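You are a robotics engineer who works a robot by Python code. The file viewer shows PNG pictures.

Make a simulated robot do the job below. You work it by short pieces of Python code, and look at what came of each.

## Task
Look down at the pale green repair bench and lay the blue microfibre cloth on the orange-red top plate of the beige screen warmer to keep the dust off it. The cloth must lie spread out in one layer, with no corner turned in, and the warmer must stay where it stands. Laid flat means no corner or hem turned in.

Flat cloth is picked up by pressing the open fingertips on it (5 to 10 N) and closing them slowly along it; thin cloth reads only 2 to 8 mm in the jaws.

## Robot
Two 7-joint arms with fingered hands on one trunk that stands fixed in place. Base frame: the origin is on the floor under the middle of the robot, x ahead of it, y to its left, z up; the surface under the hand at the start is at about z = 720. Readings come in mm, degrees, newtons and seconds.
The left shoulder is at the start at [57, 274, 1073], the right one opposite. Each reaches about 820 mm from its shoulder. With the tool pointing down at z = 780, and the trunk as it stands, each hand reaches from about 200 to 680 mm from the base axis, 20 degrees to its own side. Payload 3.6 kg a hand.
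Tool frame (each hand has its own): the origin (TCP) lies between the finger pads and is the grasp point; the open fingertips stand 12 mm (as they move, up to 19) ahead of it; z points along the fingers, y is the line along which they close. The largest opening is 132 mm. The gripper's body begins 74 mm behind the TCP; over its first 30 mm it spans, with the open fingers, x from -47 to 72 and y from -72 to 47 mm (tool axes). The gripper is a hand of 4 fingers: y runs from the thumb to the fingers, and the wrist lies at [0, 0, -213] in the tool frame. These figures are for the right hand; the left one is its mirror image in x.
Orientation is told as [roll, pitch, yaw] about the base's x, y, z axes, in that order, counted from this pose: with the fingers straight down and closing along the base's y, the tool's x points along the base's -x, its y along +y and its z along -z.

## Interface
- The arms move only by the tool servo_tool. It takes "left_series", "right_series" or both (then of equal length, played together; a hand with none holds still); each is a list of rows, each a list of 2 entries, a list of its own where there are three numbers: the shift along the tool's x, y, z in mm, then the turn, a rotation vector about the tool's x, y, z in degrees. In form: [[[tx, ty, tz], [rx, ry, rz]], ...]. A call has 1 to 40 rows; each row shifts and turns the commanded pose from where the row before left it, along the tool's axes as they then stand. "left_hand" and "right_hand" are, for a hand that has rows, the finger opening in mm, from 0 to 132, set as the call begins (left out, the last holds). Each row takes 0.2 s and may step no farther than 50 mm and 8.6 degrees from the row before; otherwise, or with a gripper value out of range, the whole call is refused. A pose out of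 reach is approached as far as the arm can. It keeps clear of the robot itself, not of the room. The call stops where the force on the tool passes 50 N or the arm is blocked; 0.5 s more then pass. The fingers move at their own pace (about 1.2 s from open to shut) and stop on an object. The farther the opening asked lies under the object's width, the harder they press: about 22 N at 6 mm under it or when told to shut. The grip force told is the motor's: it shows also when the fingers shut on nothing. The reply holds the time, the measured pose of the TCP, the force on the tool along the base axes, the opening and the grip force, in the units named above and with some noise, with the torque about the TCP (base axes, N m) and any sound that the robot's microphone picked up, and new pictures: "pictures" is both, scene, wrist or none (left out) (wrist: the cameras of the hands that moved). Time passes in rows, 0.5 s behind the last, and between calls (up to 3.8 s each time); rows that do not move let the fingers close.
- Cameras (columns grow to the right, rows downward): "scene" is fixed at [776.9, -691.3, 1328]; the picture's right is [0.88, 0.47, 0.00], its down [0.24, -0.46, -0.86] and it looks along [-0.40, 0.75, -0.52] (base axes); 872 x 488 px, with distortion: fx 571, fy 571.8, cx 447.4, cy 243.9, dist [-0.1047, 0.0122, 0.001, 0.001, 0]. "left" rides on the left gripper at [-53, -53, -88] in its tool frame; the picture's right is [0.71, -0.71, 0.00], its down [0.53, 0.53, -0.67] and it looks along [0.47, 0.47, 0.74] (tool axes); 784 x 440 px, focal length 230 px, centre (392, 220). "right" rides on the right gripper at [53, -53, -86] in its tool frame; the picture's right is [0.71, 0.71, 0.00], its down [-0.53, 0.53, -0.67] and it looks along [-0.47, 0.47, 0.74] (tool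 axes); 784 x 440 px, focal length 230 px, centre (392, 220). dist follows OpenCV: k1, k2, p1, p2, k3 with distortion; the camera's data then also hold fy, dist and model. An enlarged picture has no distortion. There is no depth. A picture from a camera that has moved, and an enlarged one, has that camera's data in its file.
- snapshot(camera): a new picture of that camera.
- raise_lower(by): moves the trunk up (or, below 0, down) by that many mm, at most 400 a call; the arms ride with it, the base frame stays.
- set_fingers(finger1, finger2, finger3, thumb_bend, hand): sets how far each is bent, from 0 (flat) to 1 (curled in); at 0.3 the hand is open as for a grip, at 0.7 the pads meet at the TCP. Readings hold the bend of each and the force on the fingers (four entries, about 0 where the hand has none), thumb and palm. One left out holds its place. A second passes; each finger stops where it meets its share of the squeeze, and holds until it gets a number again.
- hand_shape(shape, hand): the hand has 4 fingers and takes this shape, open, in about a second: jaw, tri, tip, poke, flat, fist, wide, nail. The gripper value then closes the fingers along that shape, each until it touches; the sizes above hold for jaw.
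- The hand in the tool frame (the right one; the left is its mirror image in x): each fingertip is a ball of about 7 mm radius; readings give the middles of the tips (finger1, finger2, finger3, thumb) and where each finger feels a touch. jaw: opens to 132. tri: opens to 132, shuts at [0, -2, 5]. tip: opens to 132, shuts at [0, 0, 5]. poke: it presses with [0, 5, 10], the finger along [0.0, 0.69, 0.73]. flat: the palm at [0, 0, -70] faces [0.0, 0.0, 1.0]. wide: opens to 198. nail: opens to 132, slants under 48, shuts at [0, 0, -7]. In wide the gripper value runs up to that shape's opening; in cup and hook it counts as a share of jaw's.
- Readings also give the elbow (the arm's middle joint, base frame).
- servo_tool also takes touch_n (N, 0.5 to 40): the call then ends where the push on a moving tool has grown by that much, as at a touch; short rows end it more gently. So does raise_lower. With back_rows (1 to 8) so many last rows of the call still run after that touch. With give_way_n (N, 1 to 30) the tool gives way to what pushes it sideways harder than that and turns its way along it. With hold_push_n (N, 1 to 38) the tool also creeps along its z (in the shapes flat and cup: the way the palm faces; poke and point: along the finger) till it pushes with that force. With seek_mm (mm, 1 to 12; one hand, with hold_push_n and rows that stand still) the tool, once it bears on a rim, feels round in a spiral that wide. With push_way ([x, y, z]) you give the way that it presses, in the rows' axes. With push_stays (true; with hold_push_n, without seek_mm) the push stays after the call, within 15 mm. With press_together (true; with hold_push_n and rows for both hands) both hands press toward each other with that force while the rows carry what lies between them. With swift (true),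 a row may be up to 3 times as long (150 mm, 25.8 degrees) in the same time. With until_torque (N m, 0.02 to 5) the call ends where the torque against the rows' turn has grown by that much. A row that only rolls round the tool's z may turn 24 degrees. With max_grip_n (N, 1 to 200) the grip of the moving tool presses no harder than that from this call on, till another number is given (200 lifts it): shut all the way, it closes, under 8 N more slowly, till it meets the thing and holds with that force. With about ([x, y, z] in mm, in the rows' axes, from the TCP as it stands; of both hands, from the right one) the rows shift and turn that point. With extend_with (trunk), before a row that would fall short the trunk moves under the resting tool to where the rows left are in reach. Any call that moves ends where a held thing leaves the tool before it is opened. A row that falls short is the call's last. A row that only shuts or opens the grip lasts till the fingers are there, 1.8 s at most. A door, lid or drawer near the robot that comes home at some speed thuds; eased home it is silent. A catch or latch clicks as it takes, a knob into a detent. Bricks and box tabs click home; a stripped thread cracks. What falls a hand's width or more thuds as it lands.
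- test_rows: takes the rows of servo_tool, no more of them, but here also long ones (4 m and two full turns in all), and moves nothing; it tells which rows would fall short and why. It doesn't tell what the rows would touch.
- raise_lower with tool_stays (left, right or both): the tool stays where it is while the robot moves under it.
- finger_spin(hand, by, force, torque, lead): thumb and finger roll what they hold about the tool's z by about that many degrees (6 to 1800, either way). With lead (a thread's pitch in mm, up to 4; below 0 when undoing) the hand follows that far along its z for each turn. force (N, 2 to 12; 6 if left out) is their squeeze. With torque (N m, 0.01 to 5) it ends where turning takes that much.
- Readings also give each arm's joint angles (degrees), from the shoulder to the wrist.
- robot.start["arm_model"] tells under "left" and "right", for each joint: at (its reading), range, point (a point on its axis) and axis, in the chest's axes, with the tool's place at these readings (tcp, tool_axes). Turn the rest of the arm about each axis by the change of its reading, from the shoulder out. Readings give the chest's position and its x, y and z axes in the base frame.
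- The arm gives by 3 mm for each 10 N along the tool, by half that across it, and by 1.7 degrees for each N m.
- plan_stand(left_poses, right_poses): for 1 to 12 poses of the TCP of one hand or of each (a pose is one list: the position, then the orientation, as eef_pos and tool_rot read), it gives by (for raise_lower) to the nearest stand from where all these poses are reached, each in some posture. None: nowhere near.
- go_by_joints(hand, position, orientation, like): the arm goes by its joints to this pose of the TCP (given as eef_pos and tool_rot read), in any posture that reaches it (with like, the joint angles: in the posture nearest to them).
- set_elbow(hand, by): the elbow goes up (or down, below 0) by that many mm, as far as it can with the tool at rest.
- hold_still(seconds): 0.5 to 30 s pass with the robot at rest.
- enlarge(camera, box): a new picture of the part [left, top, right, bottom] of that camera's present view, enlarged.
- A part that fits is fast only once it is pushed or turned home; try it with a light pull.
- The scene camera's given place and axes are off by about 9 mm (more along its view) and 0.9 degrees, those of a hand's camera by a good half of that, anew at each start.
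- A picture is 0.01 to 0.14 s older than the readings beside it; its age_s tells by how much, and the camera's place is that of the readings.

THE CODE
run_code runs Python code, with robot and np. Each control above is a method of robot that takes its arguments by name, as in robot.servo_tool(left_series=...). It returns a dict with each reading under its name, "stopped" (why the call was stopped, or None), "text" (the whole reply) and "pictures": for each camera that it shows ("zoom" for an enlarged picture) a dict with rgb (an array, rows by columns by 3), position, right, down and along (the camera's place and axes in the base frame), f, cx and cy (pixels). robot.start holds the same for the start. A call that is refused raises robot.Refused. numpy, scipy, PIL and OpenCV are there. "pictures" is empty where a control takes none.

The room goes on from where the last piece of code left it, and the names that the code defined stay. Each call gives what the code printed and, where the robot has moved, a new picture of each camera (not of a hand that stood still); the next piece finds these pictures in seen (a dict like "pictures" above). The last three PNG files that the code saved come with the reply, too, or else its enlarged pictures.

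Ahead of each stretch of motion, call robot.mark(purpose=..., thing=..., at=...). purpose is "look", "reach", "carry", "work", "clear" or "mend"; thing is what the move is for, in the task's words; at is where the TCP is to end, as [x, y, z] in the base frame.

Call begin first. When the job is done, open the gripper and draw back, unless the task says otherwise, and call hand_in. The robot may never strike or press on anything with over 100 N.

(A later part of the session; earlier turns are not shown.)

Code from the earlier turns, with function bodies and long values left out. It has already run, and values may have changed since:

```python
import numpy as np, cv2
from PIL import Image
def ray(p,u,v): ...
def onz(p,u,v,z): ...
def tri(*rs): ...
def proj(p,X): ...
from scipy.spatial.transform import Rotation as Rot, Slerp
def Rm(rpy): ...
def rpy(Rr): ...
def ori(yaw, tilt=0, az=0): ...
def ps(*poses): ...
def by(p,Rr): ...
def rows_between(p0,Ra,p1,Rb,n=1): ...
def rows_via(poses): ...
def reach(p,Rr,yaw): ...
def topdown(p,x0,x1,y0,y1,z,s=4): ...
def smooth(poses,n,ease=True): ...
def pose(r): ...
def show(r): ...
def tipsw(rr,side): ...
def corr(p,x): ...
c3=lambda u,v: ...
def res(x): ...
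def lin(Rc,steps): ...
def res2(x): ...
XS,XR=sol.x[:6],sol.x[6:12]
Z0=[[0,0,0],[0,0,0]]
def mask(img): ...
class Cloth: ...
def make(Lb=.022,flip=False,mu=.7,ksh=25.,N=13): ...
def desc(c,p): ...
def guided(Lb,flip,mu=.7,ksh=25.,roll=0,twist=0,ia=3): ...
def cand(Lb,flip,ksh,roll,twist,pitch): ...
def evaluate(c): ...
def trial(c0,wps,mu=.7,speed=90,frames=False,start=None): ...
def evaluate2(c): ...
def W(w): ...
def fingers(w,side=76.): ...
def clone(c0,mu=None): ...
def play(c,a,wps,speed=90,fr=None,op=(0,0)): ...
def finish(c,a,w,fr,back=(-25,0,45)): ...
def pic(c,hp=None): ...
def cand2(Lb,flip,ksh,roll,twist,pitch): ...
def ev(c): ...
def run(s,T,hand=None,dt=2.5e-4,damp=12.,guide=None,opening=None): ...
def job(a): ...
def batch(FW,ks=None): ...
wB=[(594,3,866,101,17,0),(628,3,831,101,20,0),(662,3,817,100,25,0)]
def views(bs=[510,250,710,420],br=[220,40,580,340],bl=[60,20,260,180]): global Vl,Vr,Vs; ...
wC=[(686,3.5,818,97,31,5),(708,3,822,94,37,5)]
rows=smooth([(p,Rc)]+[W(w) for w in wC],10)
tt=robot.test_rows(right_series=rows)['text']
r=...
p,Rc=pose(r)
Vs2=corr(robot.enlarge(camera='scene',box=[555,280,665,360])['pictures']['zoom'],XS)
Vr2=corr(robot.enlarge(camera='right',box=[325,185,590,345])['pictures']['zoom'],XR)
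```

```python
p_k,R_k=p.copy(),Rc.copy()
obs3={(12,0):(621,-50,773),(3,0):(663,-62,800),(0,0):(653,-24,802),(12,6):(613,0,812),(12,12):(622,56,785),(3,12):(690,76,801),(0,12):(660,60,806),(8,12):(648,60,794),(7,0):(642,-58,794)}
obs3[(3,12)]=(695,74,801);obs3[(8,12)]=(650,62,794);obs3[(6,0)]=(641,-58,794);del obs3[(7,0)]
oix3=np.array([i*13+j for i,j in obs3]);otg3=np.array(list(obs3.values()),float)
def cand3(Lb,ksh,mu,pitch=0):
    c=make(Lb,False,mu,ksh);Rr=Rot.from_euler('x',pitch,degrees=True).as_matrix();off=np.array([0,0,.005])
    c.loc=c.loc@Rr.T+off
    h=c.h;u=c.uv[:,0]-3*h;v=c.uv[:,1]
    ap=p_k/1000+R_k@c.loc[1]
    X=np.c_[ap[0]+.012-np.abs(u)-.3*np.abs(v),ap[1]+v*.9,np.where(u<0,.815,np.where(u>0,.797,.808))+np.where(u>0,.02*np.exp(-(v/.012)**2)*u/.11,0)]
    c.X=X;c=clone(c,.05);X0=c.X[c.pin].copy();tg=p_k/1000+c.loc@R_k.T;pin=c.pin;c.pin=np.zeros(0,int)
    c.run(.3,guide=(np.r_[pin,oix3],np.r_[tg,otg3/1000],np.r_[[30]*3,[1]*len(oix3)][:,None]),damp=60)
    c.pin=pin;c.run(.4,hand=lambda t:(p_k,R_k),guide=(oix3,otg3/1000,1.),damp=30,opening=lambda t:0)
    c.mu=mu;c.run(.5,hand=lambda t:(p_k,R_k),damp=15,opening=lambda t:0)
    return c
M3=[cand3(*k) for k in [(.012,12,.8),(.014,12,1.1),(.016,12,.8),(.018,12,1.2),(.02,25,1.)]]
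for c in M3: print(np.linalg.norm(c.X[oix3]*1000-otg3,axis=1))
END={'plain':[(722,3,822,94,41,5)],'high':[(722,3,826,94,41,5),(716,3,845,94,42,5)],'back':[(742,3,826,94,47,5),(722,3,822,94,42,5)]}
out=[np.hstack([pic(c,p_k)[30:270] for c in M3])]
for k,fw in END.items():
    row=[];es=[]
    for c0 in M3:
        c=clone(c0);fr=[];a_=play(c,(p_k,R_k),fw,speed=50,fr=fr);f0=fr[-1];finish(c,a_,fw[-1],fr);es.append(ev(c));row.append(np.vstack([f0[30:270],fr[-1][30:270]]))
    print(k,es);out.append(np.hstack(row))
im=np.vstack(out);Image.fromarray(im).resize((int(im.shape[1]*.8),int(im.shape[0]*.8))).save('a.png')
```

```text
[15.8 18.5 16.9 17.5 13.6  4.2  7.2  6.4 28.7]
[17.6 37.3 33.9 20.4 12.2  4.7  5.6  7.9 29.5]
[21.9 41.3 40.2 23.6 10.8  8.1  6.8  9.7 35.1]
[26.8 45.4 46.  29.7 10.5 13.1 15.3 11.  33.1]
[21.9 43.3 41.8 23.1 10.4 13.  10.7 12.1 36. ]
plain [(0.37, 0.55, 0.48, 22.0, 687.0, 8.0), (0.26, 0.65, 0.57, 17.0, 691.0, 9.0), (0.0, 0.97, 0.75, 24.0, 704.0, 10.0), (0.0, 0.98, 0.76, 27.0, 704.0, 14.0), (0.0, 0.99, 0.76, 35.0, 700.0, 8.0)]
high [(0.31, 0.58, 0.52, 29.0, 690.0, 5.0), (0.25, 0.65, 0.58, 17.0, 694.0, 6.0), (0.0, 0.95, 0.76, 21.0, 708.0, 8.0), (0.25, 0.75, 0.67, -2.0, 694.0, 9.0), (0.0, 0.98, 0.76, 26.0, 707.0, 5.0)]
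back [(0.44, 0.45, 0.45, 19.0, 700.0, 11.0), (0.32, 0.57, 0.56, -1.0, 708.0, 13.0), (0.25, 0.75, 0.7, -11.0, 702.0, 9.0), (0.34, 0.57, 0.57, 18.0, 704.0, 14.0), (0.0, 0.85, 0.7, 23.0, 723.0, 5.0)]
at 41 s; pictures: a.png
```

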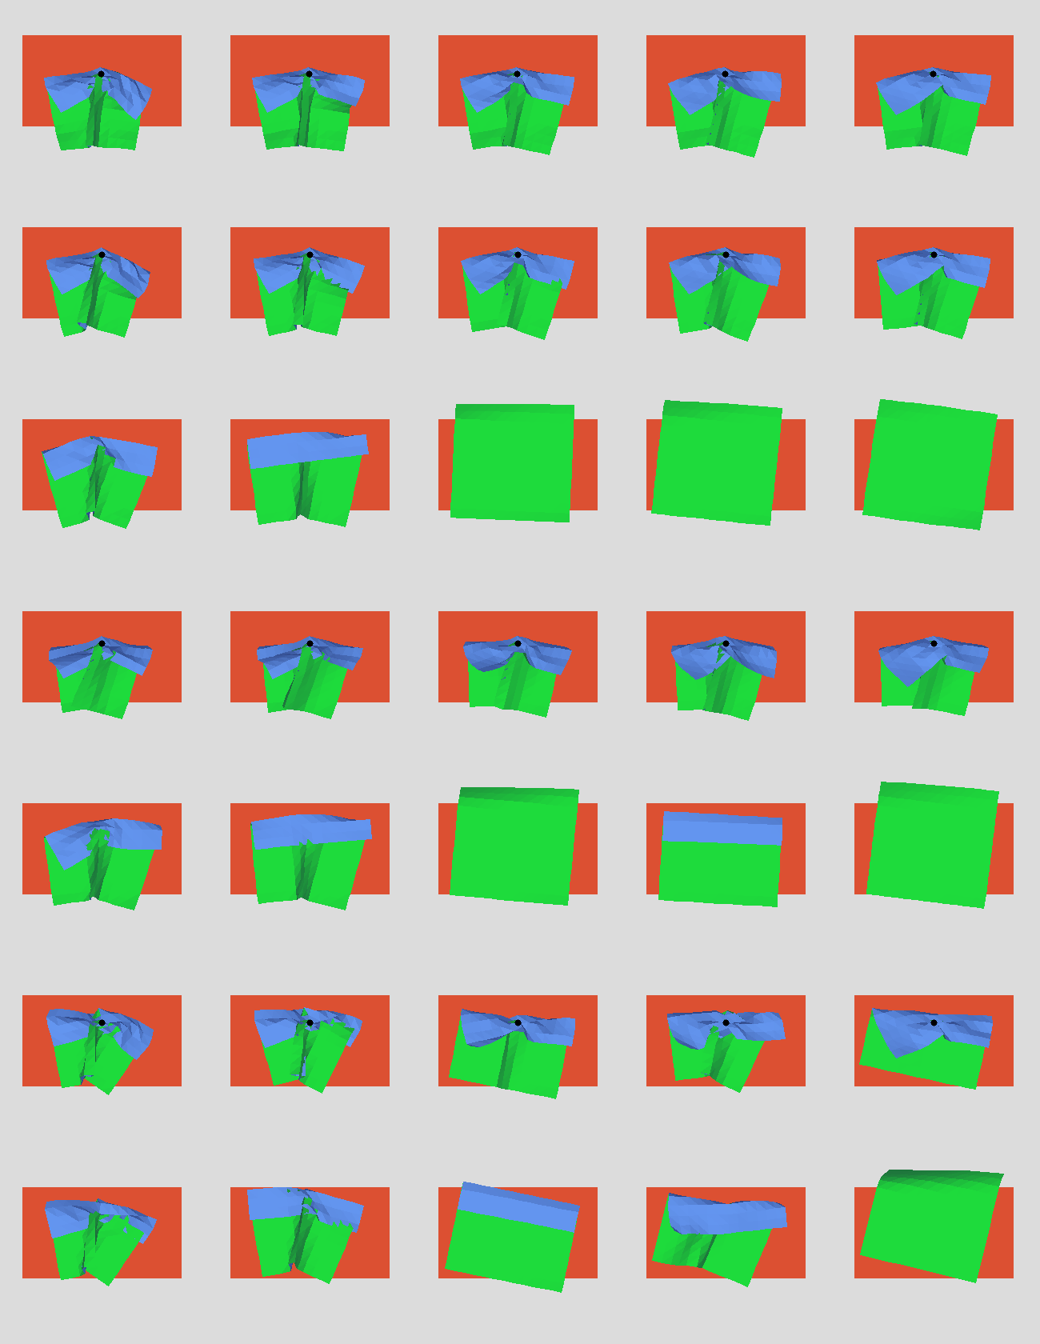

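```python
robot.mark(purpose='carry',thing='blue microfibre cloth',at=[721,3,821])
w1=(721,3,821,94,41,5)
r=robot.servo_tool(right_series=smooth([(p,Rc),W(w1)],4))
p,Rc=pose(r)
robot.mark(purpose='clear',thing='blue microfibre cloth',at=[700,3,885])
rows=smooth([(p,Rc),(p+[10,0,14],ori(94,43,5)),(p+[2,0,38],ori(94,42,5)),W((700,3,885,93,40,5))],9,ease=False)
print(robot.test_rows(right_series=rows)['text'][:60])
r=robot.servo_tool(right_series=rows,right_hand=50)
show(r);views(bs=[540,265,700,405],br=[200,30,620,340],bl=[130,50,310,200])
```

```text
every row is in reach
right fingertips at the last pose, as 
stopped None t 44.9
  eef_pos [699.1, 0.3, 886.7]
  tool_rot [-40.0, -1.3, 93.4]
  wrist_force [-0.8, -0.7, 0.2]
  wrist_torque [0.02, -0.01, 0.01]
  grip_width 50.9
  grip_force 0.1
  finger forces [0.0, 0.0, 0.1, 0.0, 0.0, 0.0]
  fingertips [[97.1, -0.2, -10.3], [-0.1, 32.1, 4.7], [-97.2, -0.2, -10.7], [-0.2, -31.3, 4.4]]
  joint angles [88.4, 11.4, -58.6, 49.1, 43.9, -69.3, -126.5]
  elbow [365.0, -220.7, 1028.1]
at 45 s; pictures: scene, right, a.png, b.png, c.png
```

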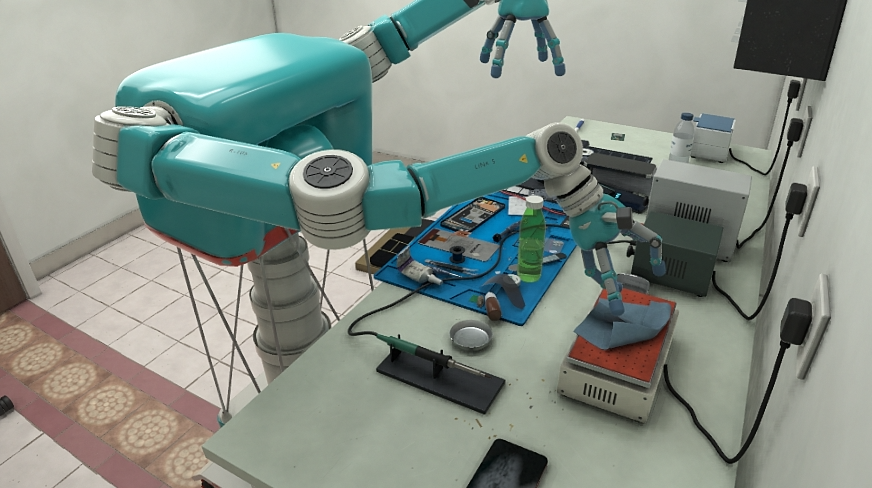

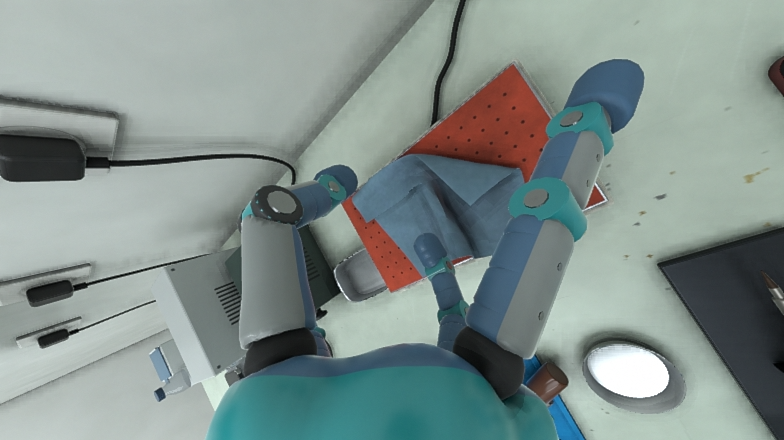

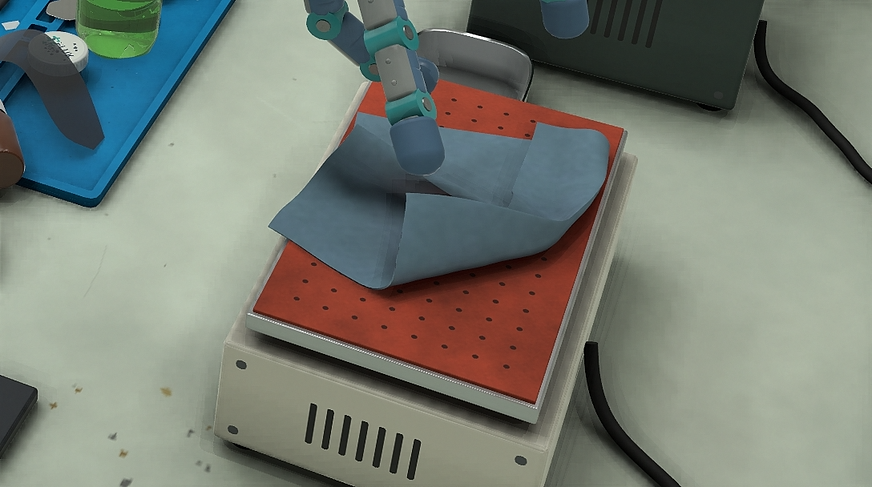

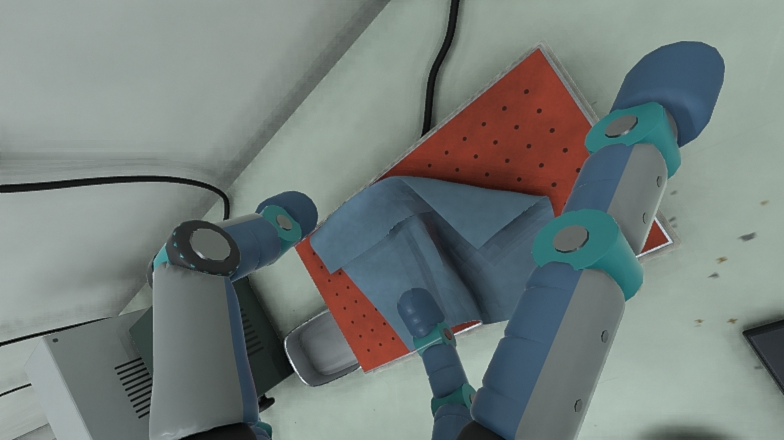

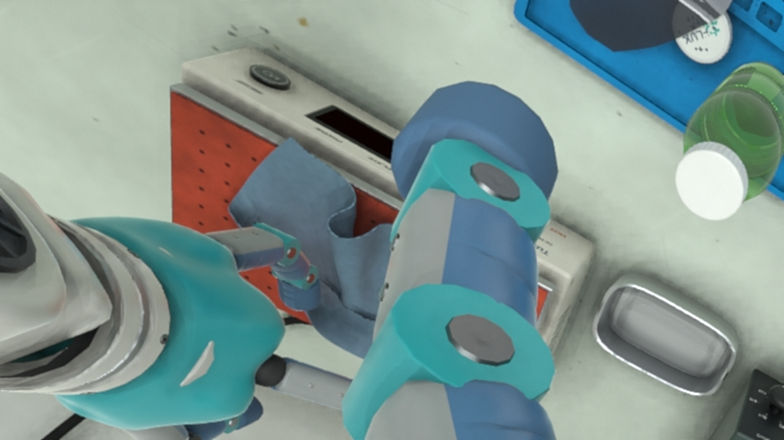

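```python
p,Rc=pose(r)
Vs2=corr(robot.enlarge(camera='scene',box=[560,280,690,362])['pictures']['zoom'],XS)
Vr2=corr(robot.enlarge(camera='right',box=[335,140,555,280])['pictures']['zoom'],XR)
Image.fromarray(Vs2['rgb']).save('a.png');Image.fromarray(Vr2['rgb']).save('b.png')
Image.fromarray(np.hstack([topdown(Vs,600,800,-110,120,797,3),topdown(Vr,600,800,-110,120,797,3)])).save('c.png')
for nm,a_,b_ in [('cornerR',(406,194),(478,248)),('foldR end',(385,288),(549,198)),('cornerL',(537,123),(331,274)),('foldL end',(604,135),(311,243)),('kink',(555,243),(398,177)),('pleat',(355,123),(482,318))]:
    x,e=tri(ray(Vs,*a_),ray(Vr,*b_));print(nm,x,np.round(e,1))
print('rearR',tri(ray(Vs,268,226),ray(Vl,291,137)))
for uv in [(542,47),(672,240),(297,248),(365,371)]: print(onz(Vr,*uv,793))
for uv in [(253,311),(535,403),(624,129),(372,82)]: print(onz(Vs,*uv,793))
```

```text
cornerR [684.7 -27.4 820.1] [0. 0.]
foldR end [688.5 -66.4 800.6] [0.2 0.2]
cornerL [720.9  74.8 801.3] [0.2 0.2]
foldL end [748.9  76.1 802.8] [1.1 1.1]
kink [745.4  -6.  801.2] [1. 1.]
pleat [656.6 -16.1 840.4] [0.9 0.9]
rearR (array([633.5, -42.7, 794.8]), [0.952161582966134, 0.9521615829663199])
[754.8 -99.8 793. ]
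[642.3 -98.7 793. ]
[754.9  96.6 793. ]
[645.1  98.3 793. ]
[643.3 -95.9 793. ]
[755.4 -95.9 793. ]
[756.5 100.5 793. ]
[643.9  84.2 793. ]
at 45 s; pictures: a.png, b.png, c.png
```

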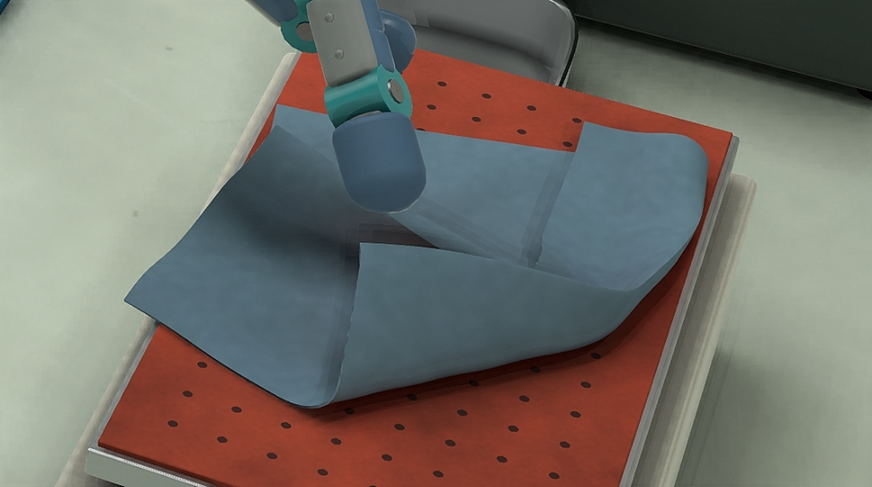

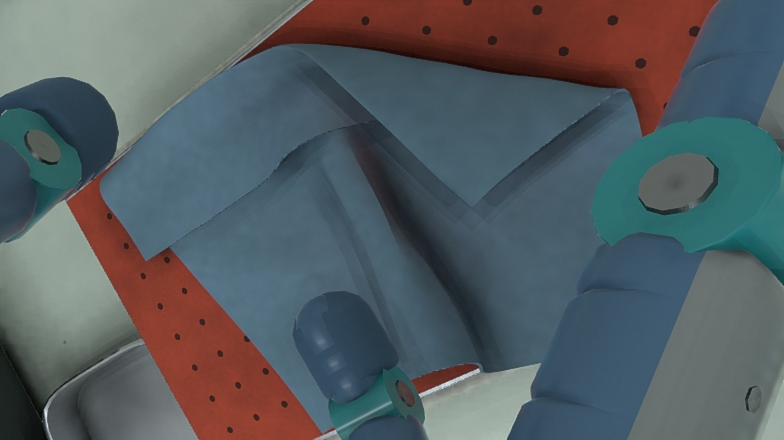

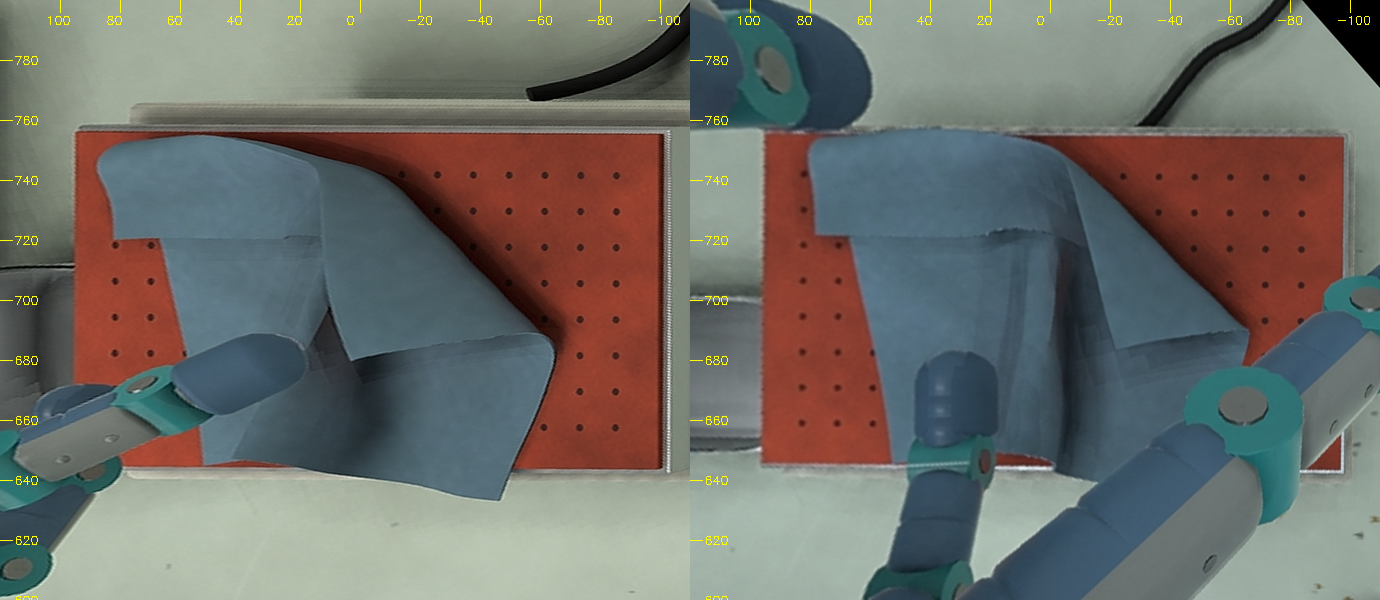

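```python
robot.mark(purpose='reach',thing='blue microfibre cloth',at=[666,-1,806])
r=robot.set_fingers(finger1=.51,finger3=.51,finger2=.25,thumb_bend=.25,hand='right')
print(r['right_fingertips'])
p,Rc=pose(r)
rows=smooth([(p,Rc),W((668,-1,858,90,30,0)),W((665,-1,820,89,28,0))],9)
print(robot.test_rows(right_series=rows+lin(ori(89,28,0),[[0,0,-16]]))['text'])
r=robot.servo_tool(right_series=rows)
show(r);print(tipsw(r,'right'));views(bs=[540,265,700,405],br=[200,30,620,340],bl=[130,50,310,200])
```

```text
[[70.8, -0.1, 7.1], [0.0, 59.0, 5.4], [-71.0, -0.4, 6.6], [0.0, -59.9, 6.4]]
every row is in reach
right fingertips at the last pose, as now bent (base frame): [[669.0, -71.0, 796.0], [617.0, 1.0, 769.0], [670.0, 71.0, 797.0], [722.0, -1.0, 825.0]]
stopped None t 48.4
  eef_pos [665.9, 0.4, 815.7]
  tool_rot [-28.0, -0.3, 89.4]
  wrist_force [0.2, -0.1, -0.3]
  wrist_torque [-0.01, -0.01, -0.03]
  grip_width 89.8
  grip_force 0.1
  finger forces [0.0, 0.1, 0.1, 0.0, 0.1, 0.0]
  fingertips [[68.8, 0.8, 7.7], [0.6, 77.8, 2.6], [-68.9, 0.5, 8.4], [-0.1, -78.3, 3.0]]
  joint angles [85.6, 6.3, -58.1, 41.9, 48.3, -73.8, -127.4]
  elbow [356.7, -203.0, 1004.4]
[array([668.1, -68.4, 808.2]), array([598.4,   0.7, 776.9]), array([670.1,  69.3, 808.4]), array([736.4,  -0.4, 849.8])]
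at 48 s; pictures: scene, right, a.png, b.png, c.png
```

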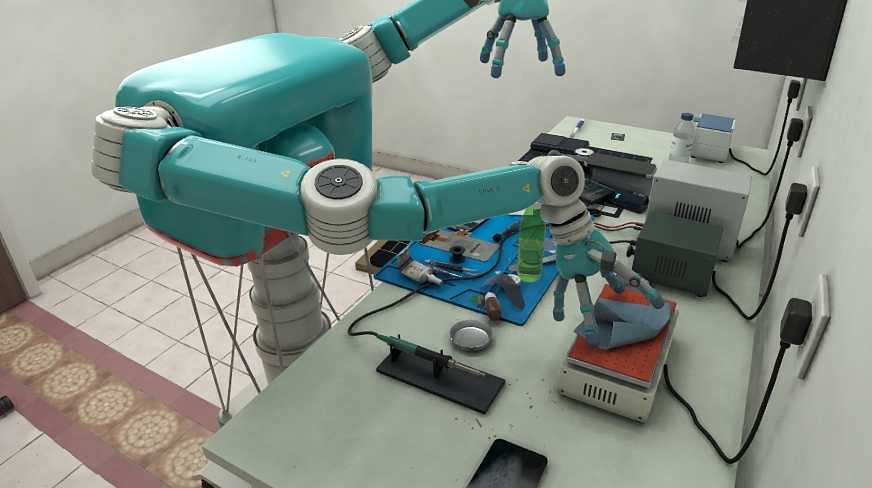

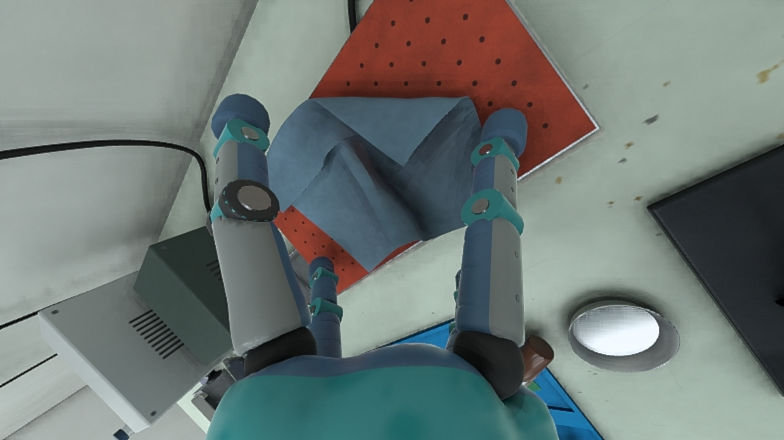

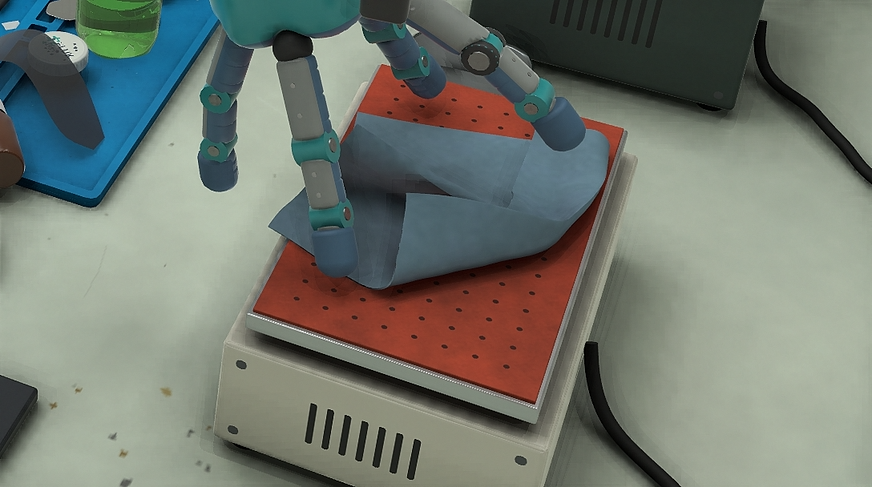

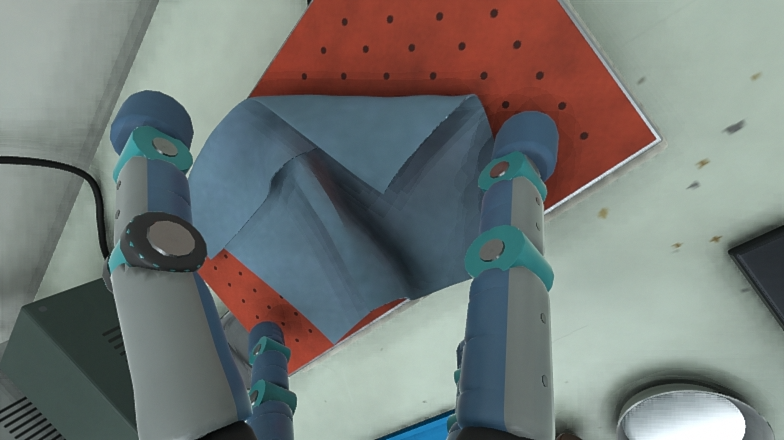

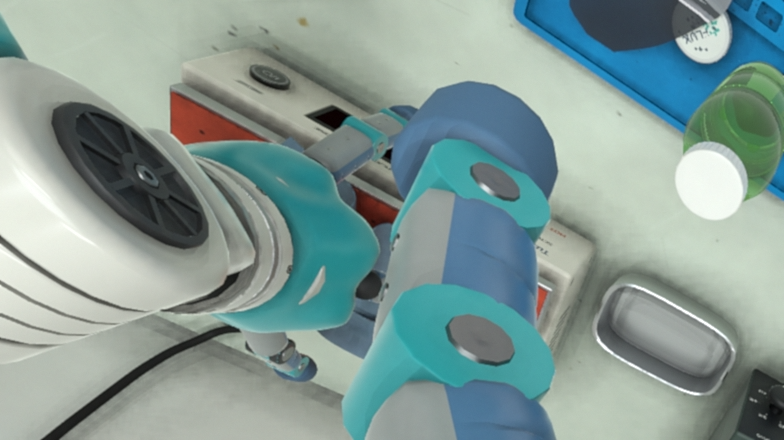

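```python
print(r['text'])
```

```text
time_s: 48.4
left_eef_pos: [428.4, 213.2, 1106.4]
left_tool_rot: [0.0, -0.1, -99.8]
left_wrist_force: [-0.1, 0.2, 0.8]
left_wrist_torque: [0.02, -0.01, 0.0]
left_grip_width: 132.0
left_grip_force: 0.0
left_shape: jaw
left_bend: [0.3, 0.3, 0.3, 0.3]
left_finger forces: [0.1, 0.0, 0.0, 0.0, 0.0, 0.1]
left_fingertips: [[-72.5, 0.3, 5.4], [-0.4, 73.1, 4.5], [73.0, -0.2, 5.0], [-0.4, -72.7, 5.4]]
left_joint angles: [115.7, 63.9, -71.2, 94.6, -60.2, 107.0, -128.3]
left_elbow: [277.6, 437.3, 1223.0]
right_eef_pos: [665.9, 0.4, 815.7]
right_tool_rot: [-28.0, -0.3, 89.4]
right_wrist_force: [0.2, -0.1, -0.3]
right_wrist_torque: [-0.01, -0.01, -0.03]
right_grip_width: 89.8
right_grip_force: 0.1
right_shape: fingers
right_bend: [0.31, 0.25, 0.31, 0.26]
right_finger forces: [0.0, 0.1, 0.1, 0.0, 0.1, 0.0]
right_fingertips: [[68.8, 0.8, 7.7], [0.6, 77.8, 2.6], [-68.9, 0.5, 8.4], [-0.1, -78.3, 3.0]]
right_joint angles: [85.6, 6.3, -58.1, 41.9, 48.3, -73.8, -127.4]
right_elbow: [356.7, -203.0, 1004.4]
right joints allow a turn about the tool's z of: [290.0, -50.0]
trunk travel left (down, up): [-323.0, 353.0]
chest position: [17.4, 0.6, 1046.8]
chest axes: [[0.9968, 0.0, -0.0797], [0.0, 1.0, -0.0002], [0.0797, 0.0002, 0.9968]]
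at 48 s; pictures: none, as the robot has not moved
```

```python
r=robot.set_fingers(finger1=.52,finger3=.52,hand='right')
print(r['right_bend'],r['right_fingertips'],r['right_wrist_force'],r['stopped'],r['time_s'])
print(r['text'].split('chest axes')[1])
```

```text
[0.31, 0.25, 0.31, 0.26] [[68.8, 0.8, 7.7], [0.0, 78.0, 1.7], [-68.9, 0.5, 8.4], [-0.1, -78.3, 3.0]] [-0.8, -1.1, -0.1] None 49.5
: [[0.9968, 0.0, -0.0798], [0.0, 1.0, 0.0], [0.0798, 0.0, 0.9968]]
at 50 s; pictures: scene
```

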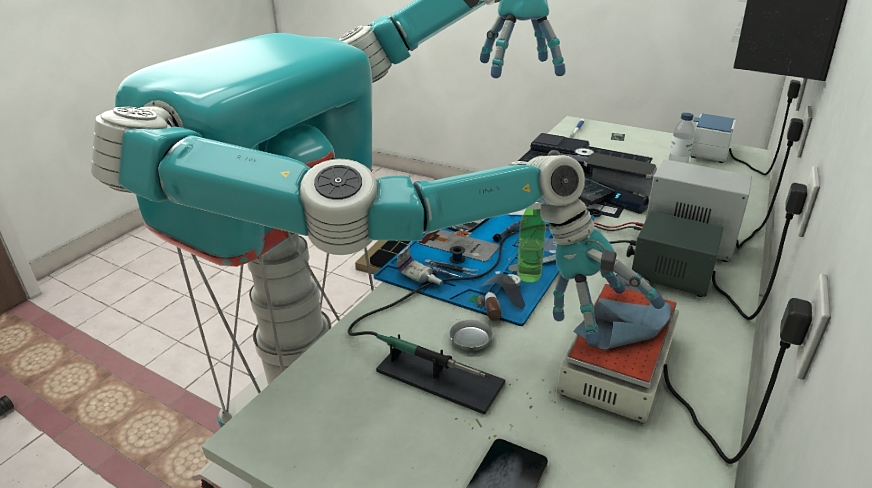

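```python
r=robot.hand_shape(shape='jaw',hand='right')
print(r['right_bend'],r['right_fingertips'],r['right_wrist_force'],r['stopped'],r['time_s'])
r=robot.set_fingers(finger1=.51,finger3=.51,hand='right')
print(r['right_bend'],r['right_fingertips'],r['right_wrist_force'],r['stopped'],r['time_s'])
print(tipsw(r,'right'));views(bs=[540,265,700,405],br=[200,30,620,340],bl=[130,50,310,200])
```

```text
[0.31, 0.3, 0.31, 0.3] [[70.9, 0.5, 6.0], [-0.3, 73.2, 4.7], [-70.3, -0.1, 5.6], [0.6, -72.7, 5.1]] [-0.6, -0.4, 0.1] None 50.4
[0.42, 0.3, 0.42, 0.31] [[51.7, 0.0, 9.1], [-0.3, 73.2, 4.7], [-51.9, -0.2, 9.5], [0.6, -72.7, 5.1]] [0.3, 0.2, 1.0] None 51.7
[array([669.7, -51.6, 807.8]), array([603.6,   1.3, 777.6]), array([671.2,  52. , 808.1]), array([732.6,  -1.4, 845.7])]
at 52 s; pictures: scene, right, a.png, b.png, c.png
```

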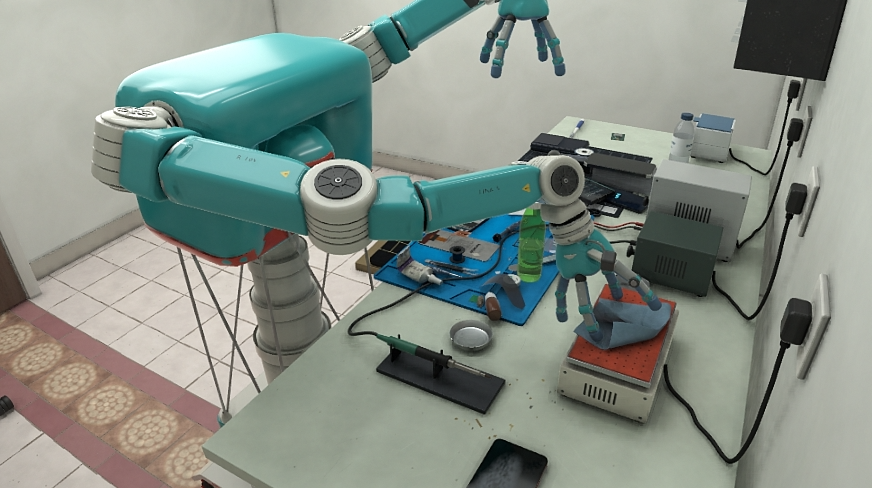

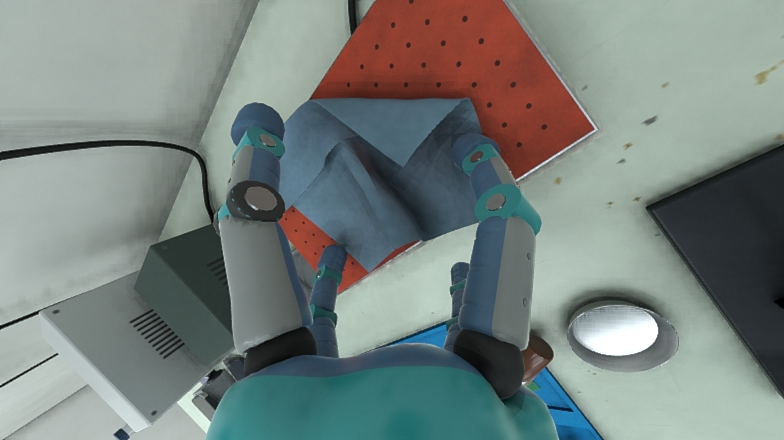

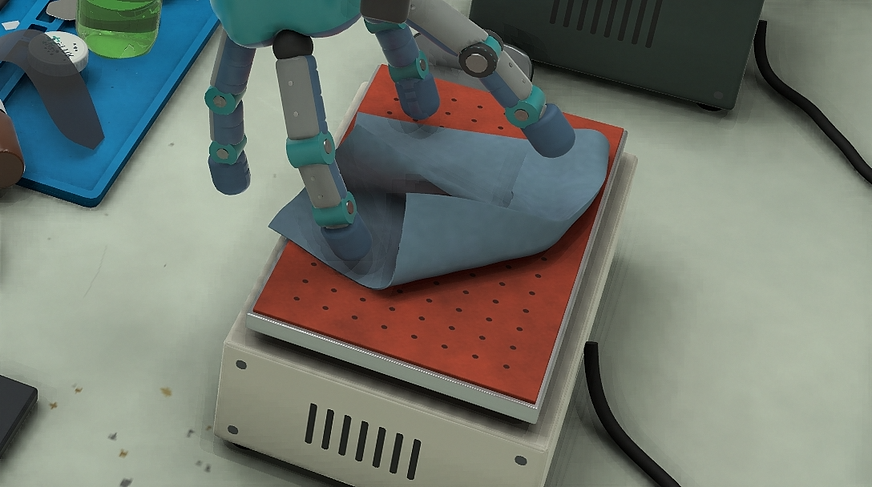

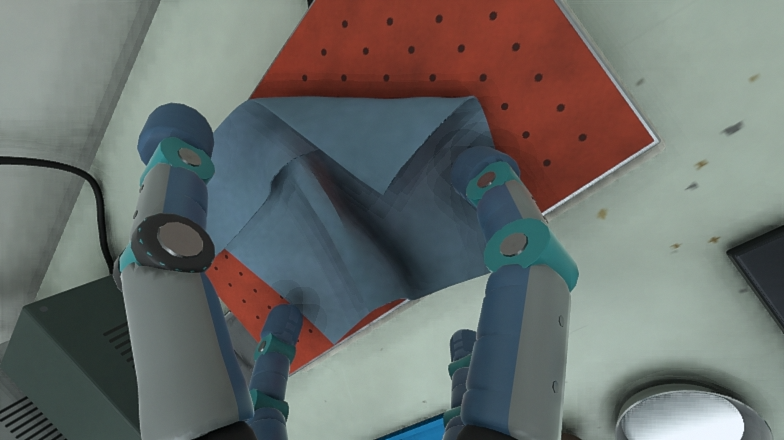

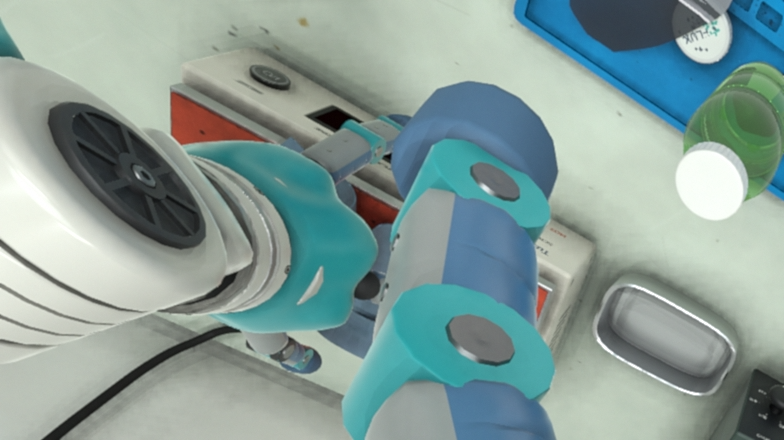

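```python
q=robot.snapshot(camera='right')
print(q['text'])
```

```text
taken
at 52 s; pictures: none, as the robot has not moved
```

```python
Q=corr(q['pictures']['right'],XR);p,Rc=pose(r)
im=cv2.resize(Q['rgb'][80:320,280:560],None,fx=3,fy=3,interpolation=cv2.INTER_CUBIC)
for rr_ in (38,45,52,60):
    for sg in (1,-1):
        u=proj(Q,p+Rc@np.array([sg*rr_,0,9.]));cv2.circle(im,(int((u[0]-280)*3),int((u[1]-80)*3)),3,(255,255,0),-1)
Image.fromarray(im).save('a.png')
print(np.abs(q['pictures']['right']['rgb'].astype(int)-seen['right']['rgb']).mean())
for uv in [(334,342),(228,253),(290,303),(492,135),(473,96),(470,280),(410,298)]: print(uv,onz(Vr,*uv,795))
```

```text
6.190863675015461
(334, 342) [644.4  52.7 795. ]
(228, 253) [717.3  69.2 795. ]
(290, 303) [675.2  58.5 795. ]
(492, 135) [675.2 -63.7 795. ]
(473, 96) [689.8 -66.3 795. ]
(470, 280) [634.5 -25.1 795. ]
(410, 298) [642.    1.8 795. ]
at 52 s; pictures: a.png
```

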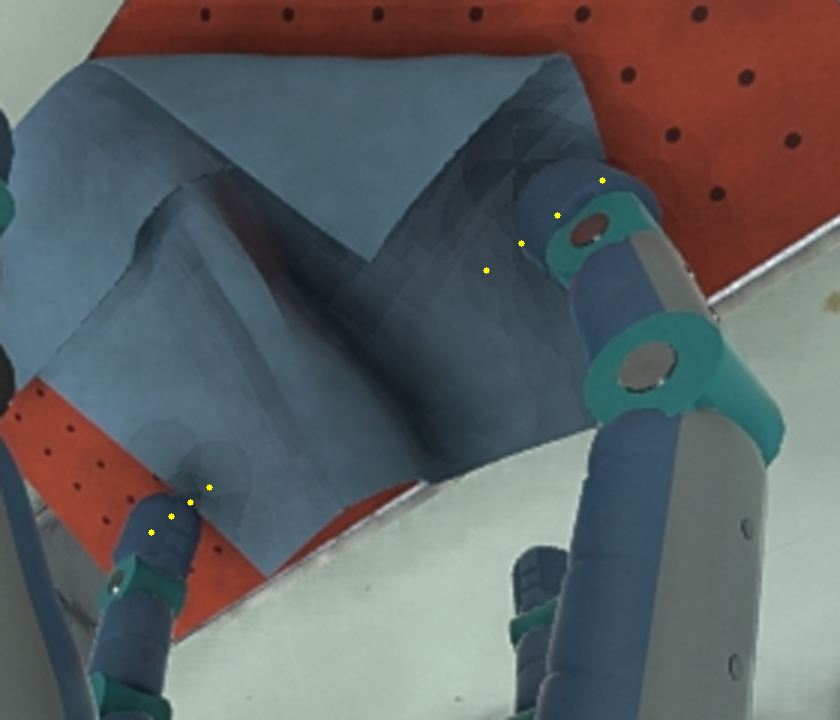

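```python
p,Rc=pose(r)
robot.mark(purpose='reach',thing='blue microfibre cloth',at=[663.5,-1,806])
Rt_=ori(85,27,-5)
rows=rows_between(p,Rc,np.array([663.5,-1,813.]),Rt_,3)+lin(Rt_,[[0,0,-1.5]]*8)
print(robot.test_rows(right_series=rows)['text'])
r=robot.servo_tool(right_series=rows,right_hand=86,touch_n=2.5)
show(r);print(tipsw(r,'right'));views(bs=[540,265,700,405],br=[200,30,620,340],bl=[130,50,310,200])
```

```text
every row is in reach
right fingertips at the last pose, as now bent (base frame): [[663.0, -53.0, 795.0], [601.0, 5.0, 766.0], [672.0, 51.0, 795.0], [730.0, -7.0, 832.0]]
stopped stopped in row 10 (right hand): the force on the tool changed by as much as was asked; the commanded pose now lies on the row's line, as far along as the tool got t 54.2
  eef_pos [662.0, -1.2, 809.4]
  tool_rot [-27.0, 0.0, 84.8]
  wrist_force [-0.5, 0.1, 0.7]
  wrist_torque [-0.01, 0.0, 0.0]
  grip_width 86.2
  grip_force 0.0
  finger forces [0.0, 0.1, 0.0, 0.1, 0.0, 0.0]
  fingertips [[49.4, -0.1, 5.0], [-0.3, 49.1, 6.2], [-50.2, -0.1, 5.3], [-0.1, -49.9, 5.2]]
  joint angles [86.1, 4.3, -58.2, 38.6, 47.5, -75.0, -123.9]
  elbow [352.4, -191.2, 1005.0]
[array([659.9, -50.6, 805. ]), array([621.3,   2.8, 781.6]), array([669. ,  48.6, 804.7]), array([708.6,  -5.3, 827.4])]
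at 54 s; pictures: scene, right, a.png, b.png, c.png
```

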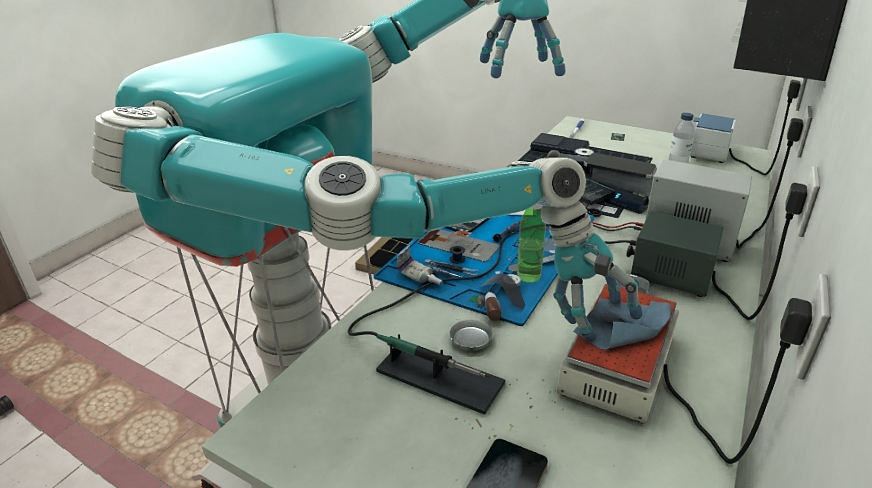

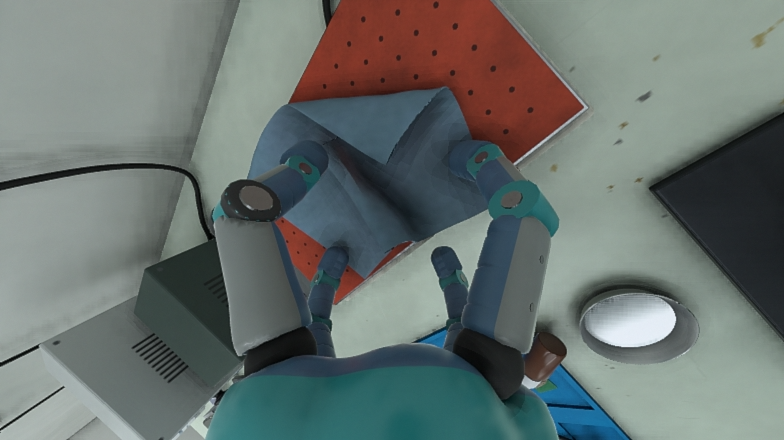

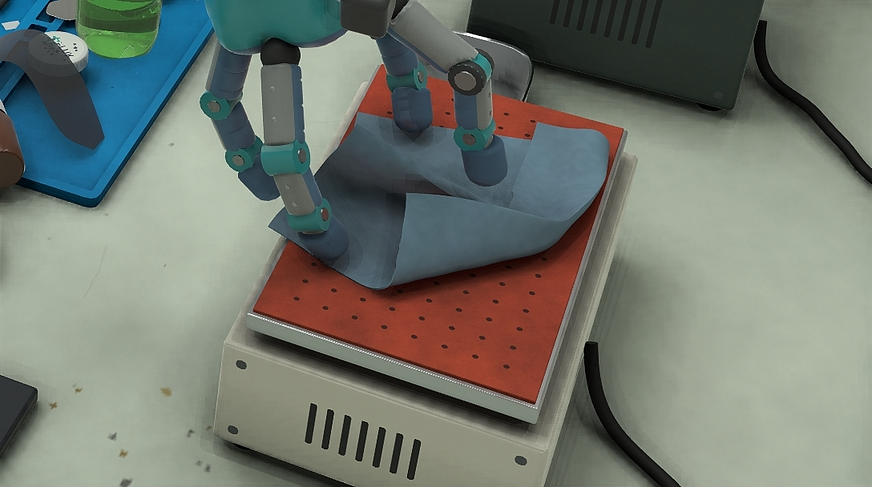

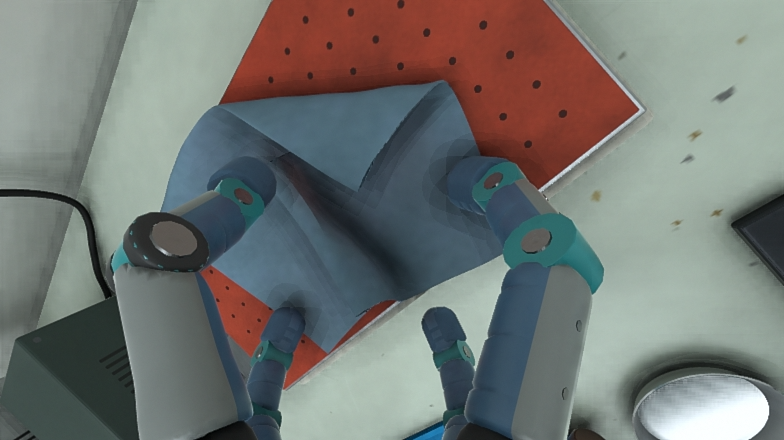

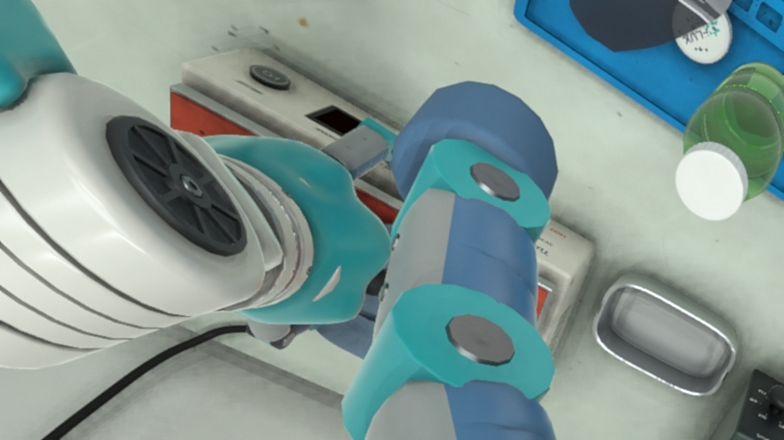

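```python
robot.mark(purpose='work',thing='blue microfibre cloth',at=[662,-1,807])
r=robot.servo_tool(right_series=[Z0]*4,hold_push_n=4)
show(r)
F=np.array(r['right_wrist_force']);Tq=np.array(r['right_wrist_torque'])
if F[2]>2 and abs(Tq[0])<0.04*F[2]:
    r=robot.servo_tool(right_series=[Z0]*3,hold_push_n=4,right_hand=120)
    show(r)
print(tipsw(r,'right'));views(bs=[540,265,700,405],br=[200,30,620,340],bl=[130,50,310,200])
```

```text
stopped None t 55.4
  eef_pos [664.9, -0.1, 809.8]
  tool_rot [-27.1, 0.0, 84.8]
  wrist_force [-0.5, -1.1, 3.7]
  wrist_torque [-0.01, 0.0, 0.01]
  grip_width 86.1
  grip_force 0.1
  finger forces [1.7, 0.1, 1.7, 0.1, 0.0, 0.1]
  fingertips [[49.5, -0.2, 4.9], [-0.3, 49.1, 6.2], [-49.0, -0.7, 4.6], [-0.1, -49.9, 5.2]]
  joint angles [86.4, 3.7, -58.2, 37.4, 47.5, -74.6, -124.3]
  elbow [353.5, -187.7, 1006.3]
stopped None t 57.1
  eef_pos [664.8, 0.2, 807.4]
  tool_rot [-27.1, 0.0, 85.0]
  wrist_force [-1.5, -0.3, 5.0]
  wrist_torque [0.01, 0.0, 0.02]
  grip_width 121.1
  grip_force 0.0
  finger forces [2.4, 0.0, 2.4, 0.1, 0.0, 0.1]
  fingertips [[70.1, 0.3, 5.2], [0.3, 66.5, 5.5], [-68.6, 0.3, 3.7], [-0.9, -65.7, 5.1]]
  joint angles [86.4, 3.4, -58.1, 36.5, 47.5, -73.9, -124.7]
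  elbow [354.3, -183.4, 1006.3]
[array([660.8, -69.8, 802.6]), array([608.3,   4.8, 772.2]), array([672.2,  68.4, 804. ]), array([725.5,  -4.2, 832.8])]
at 57 s; pictures: scene, right, a.png, b.png, c.png
```

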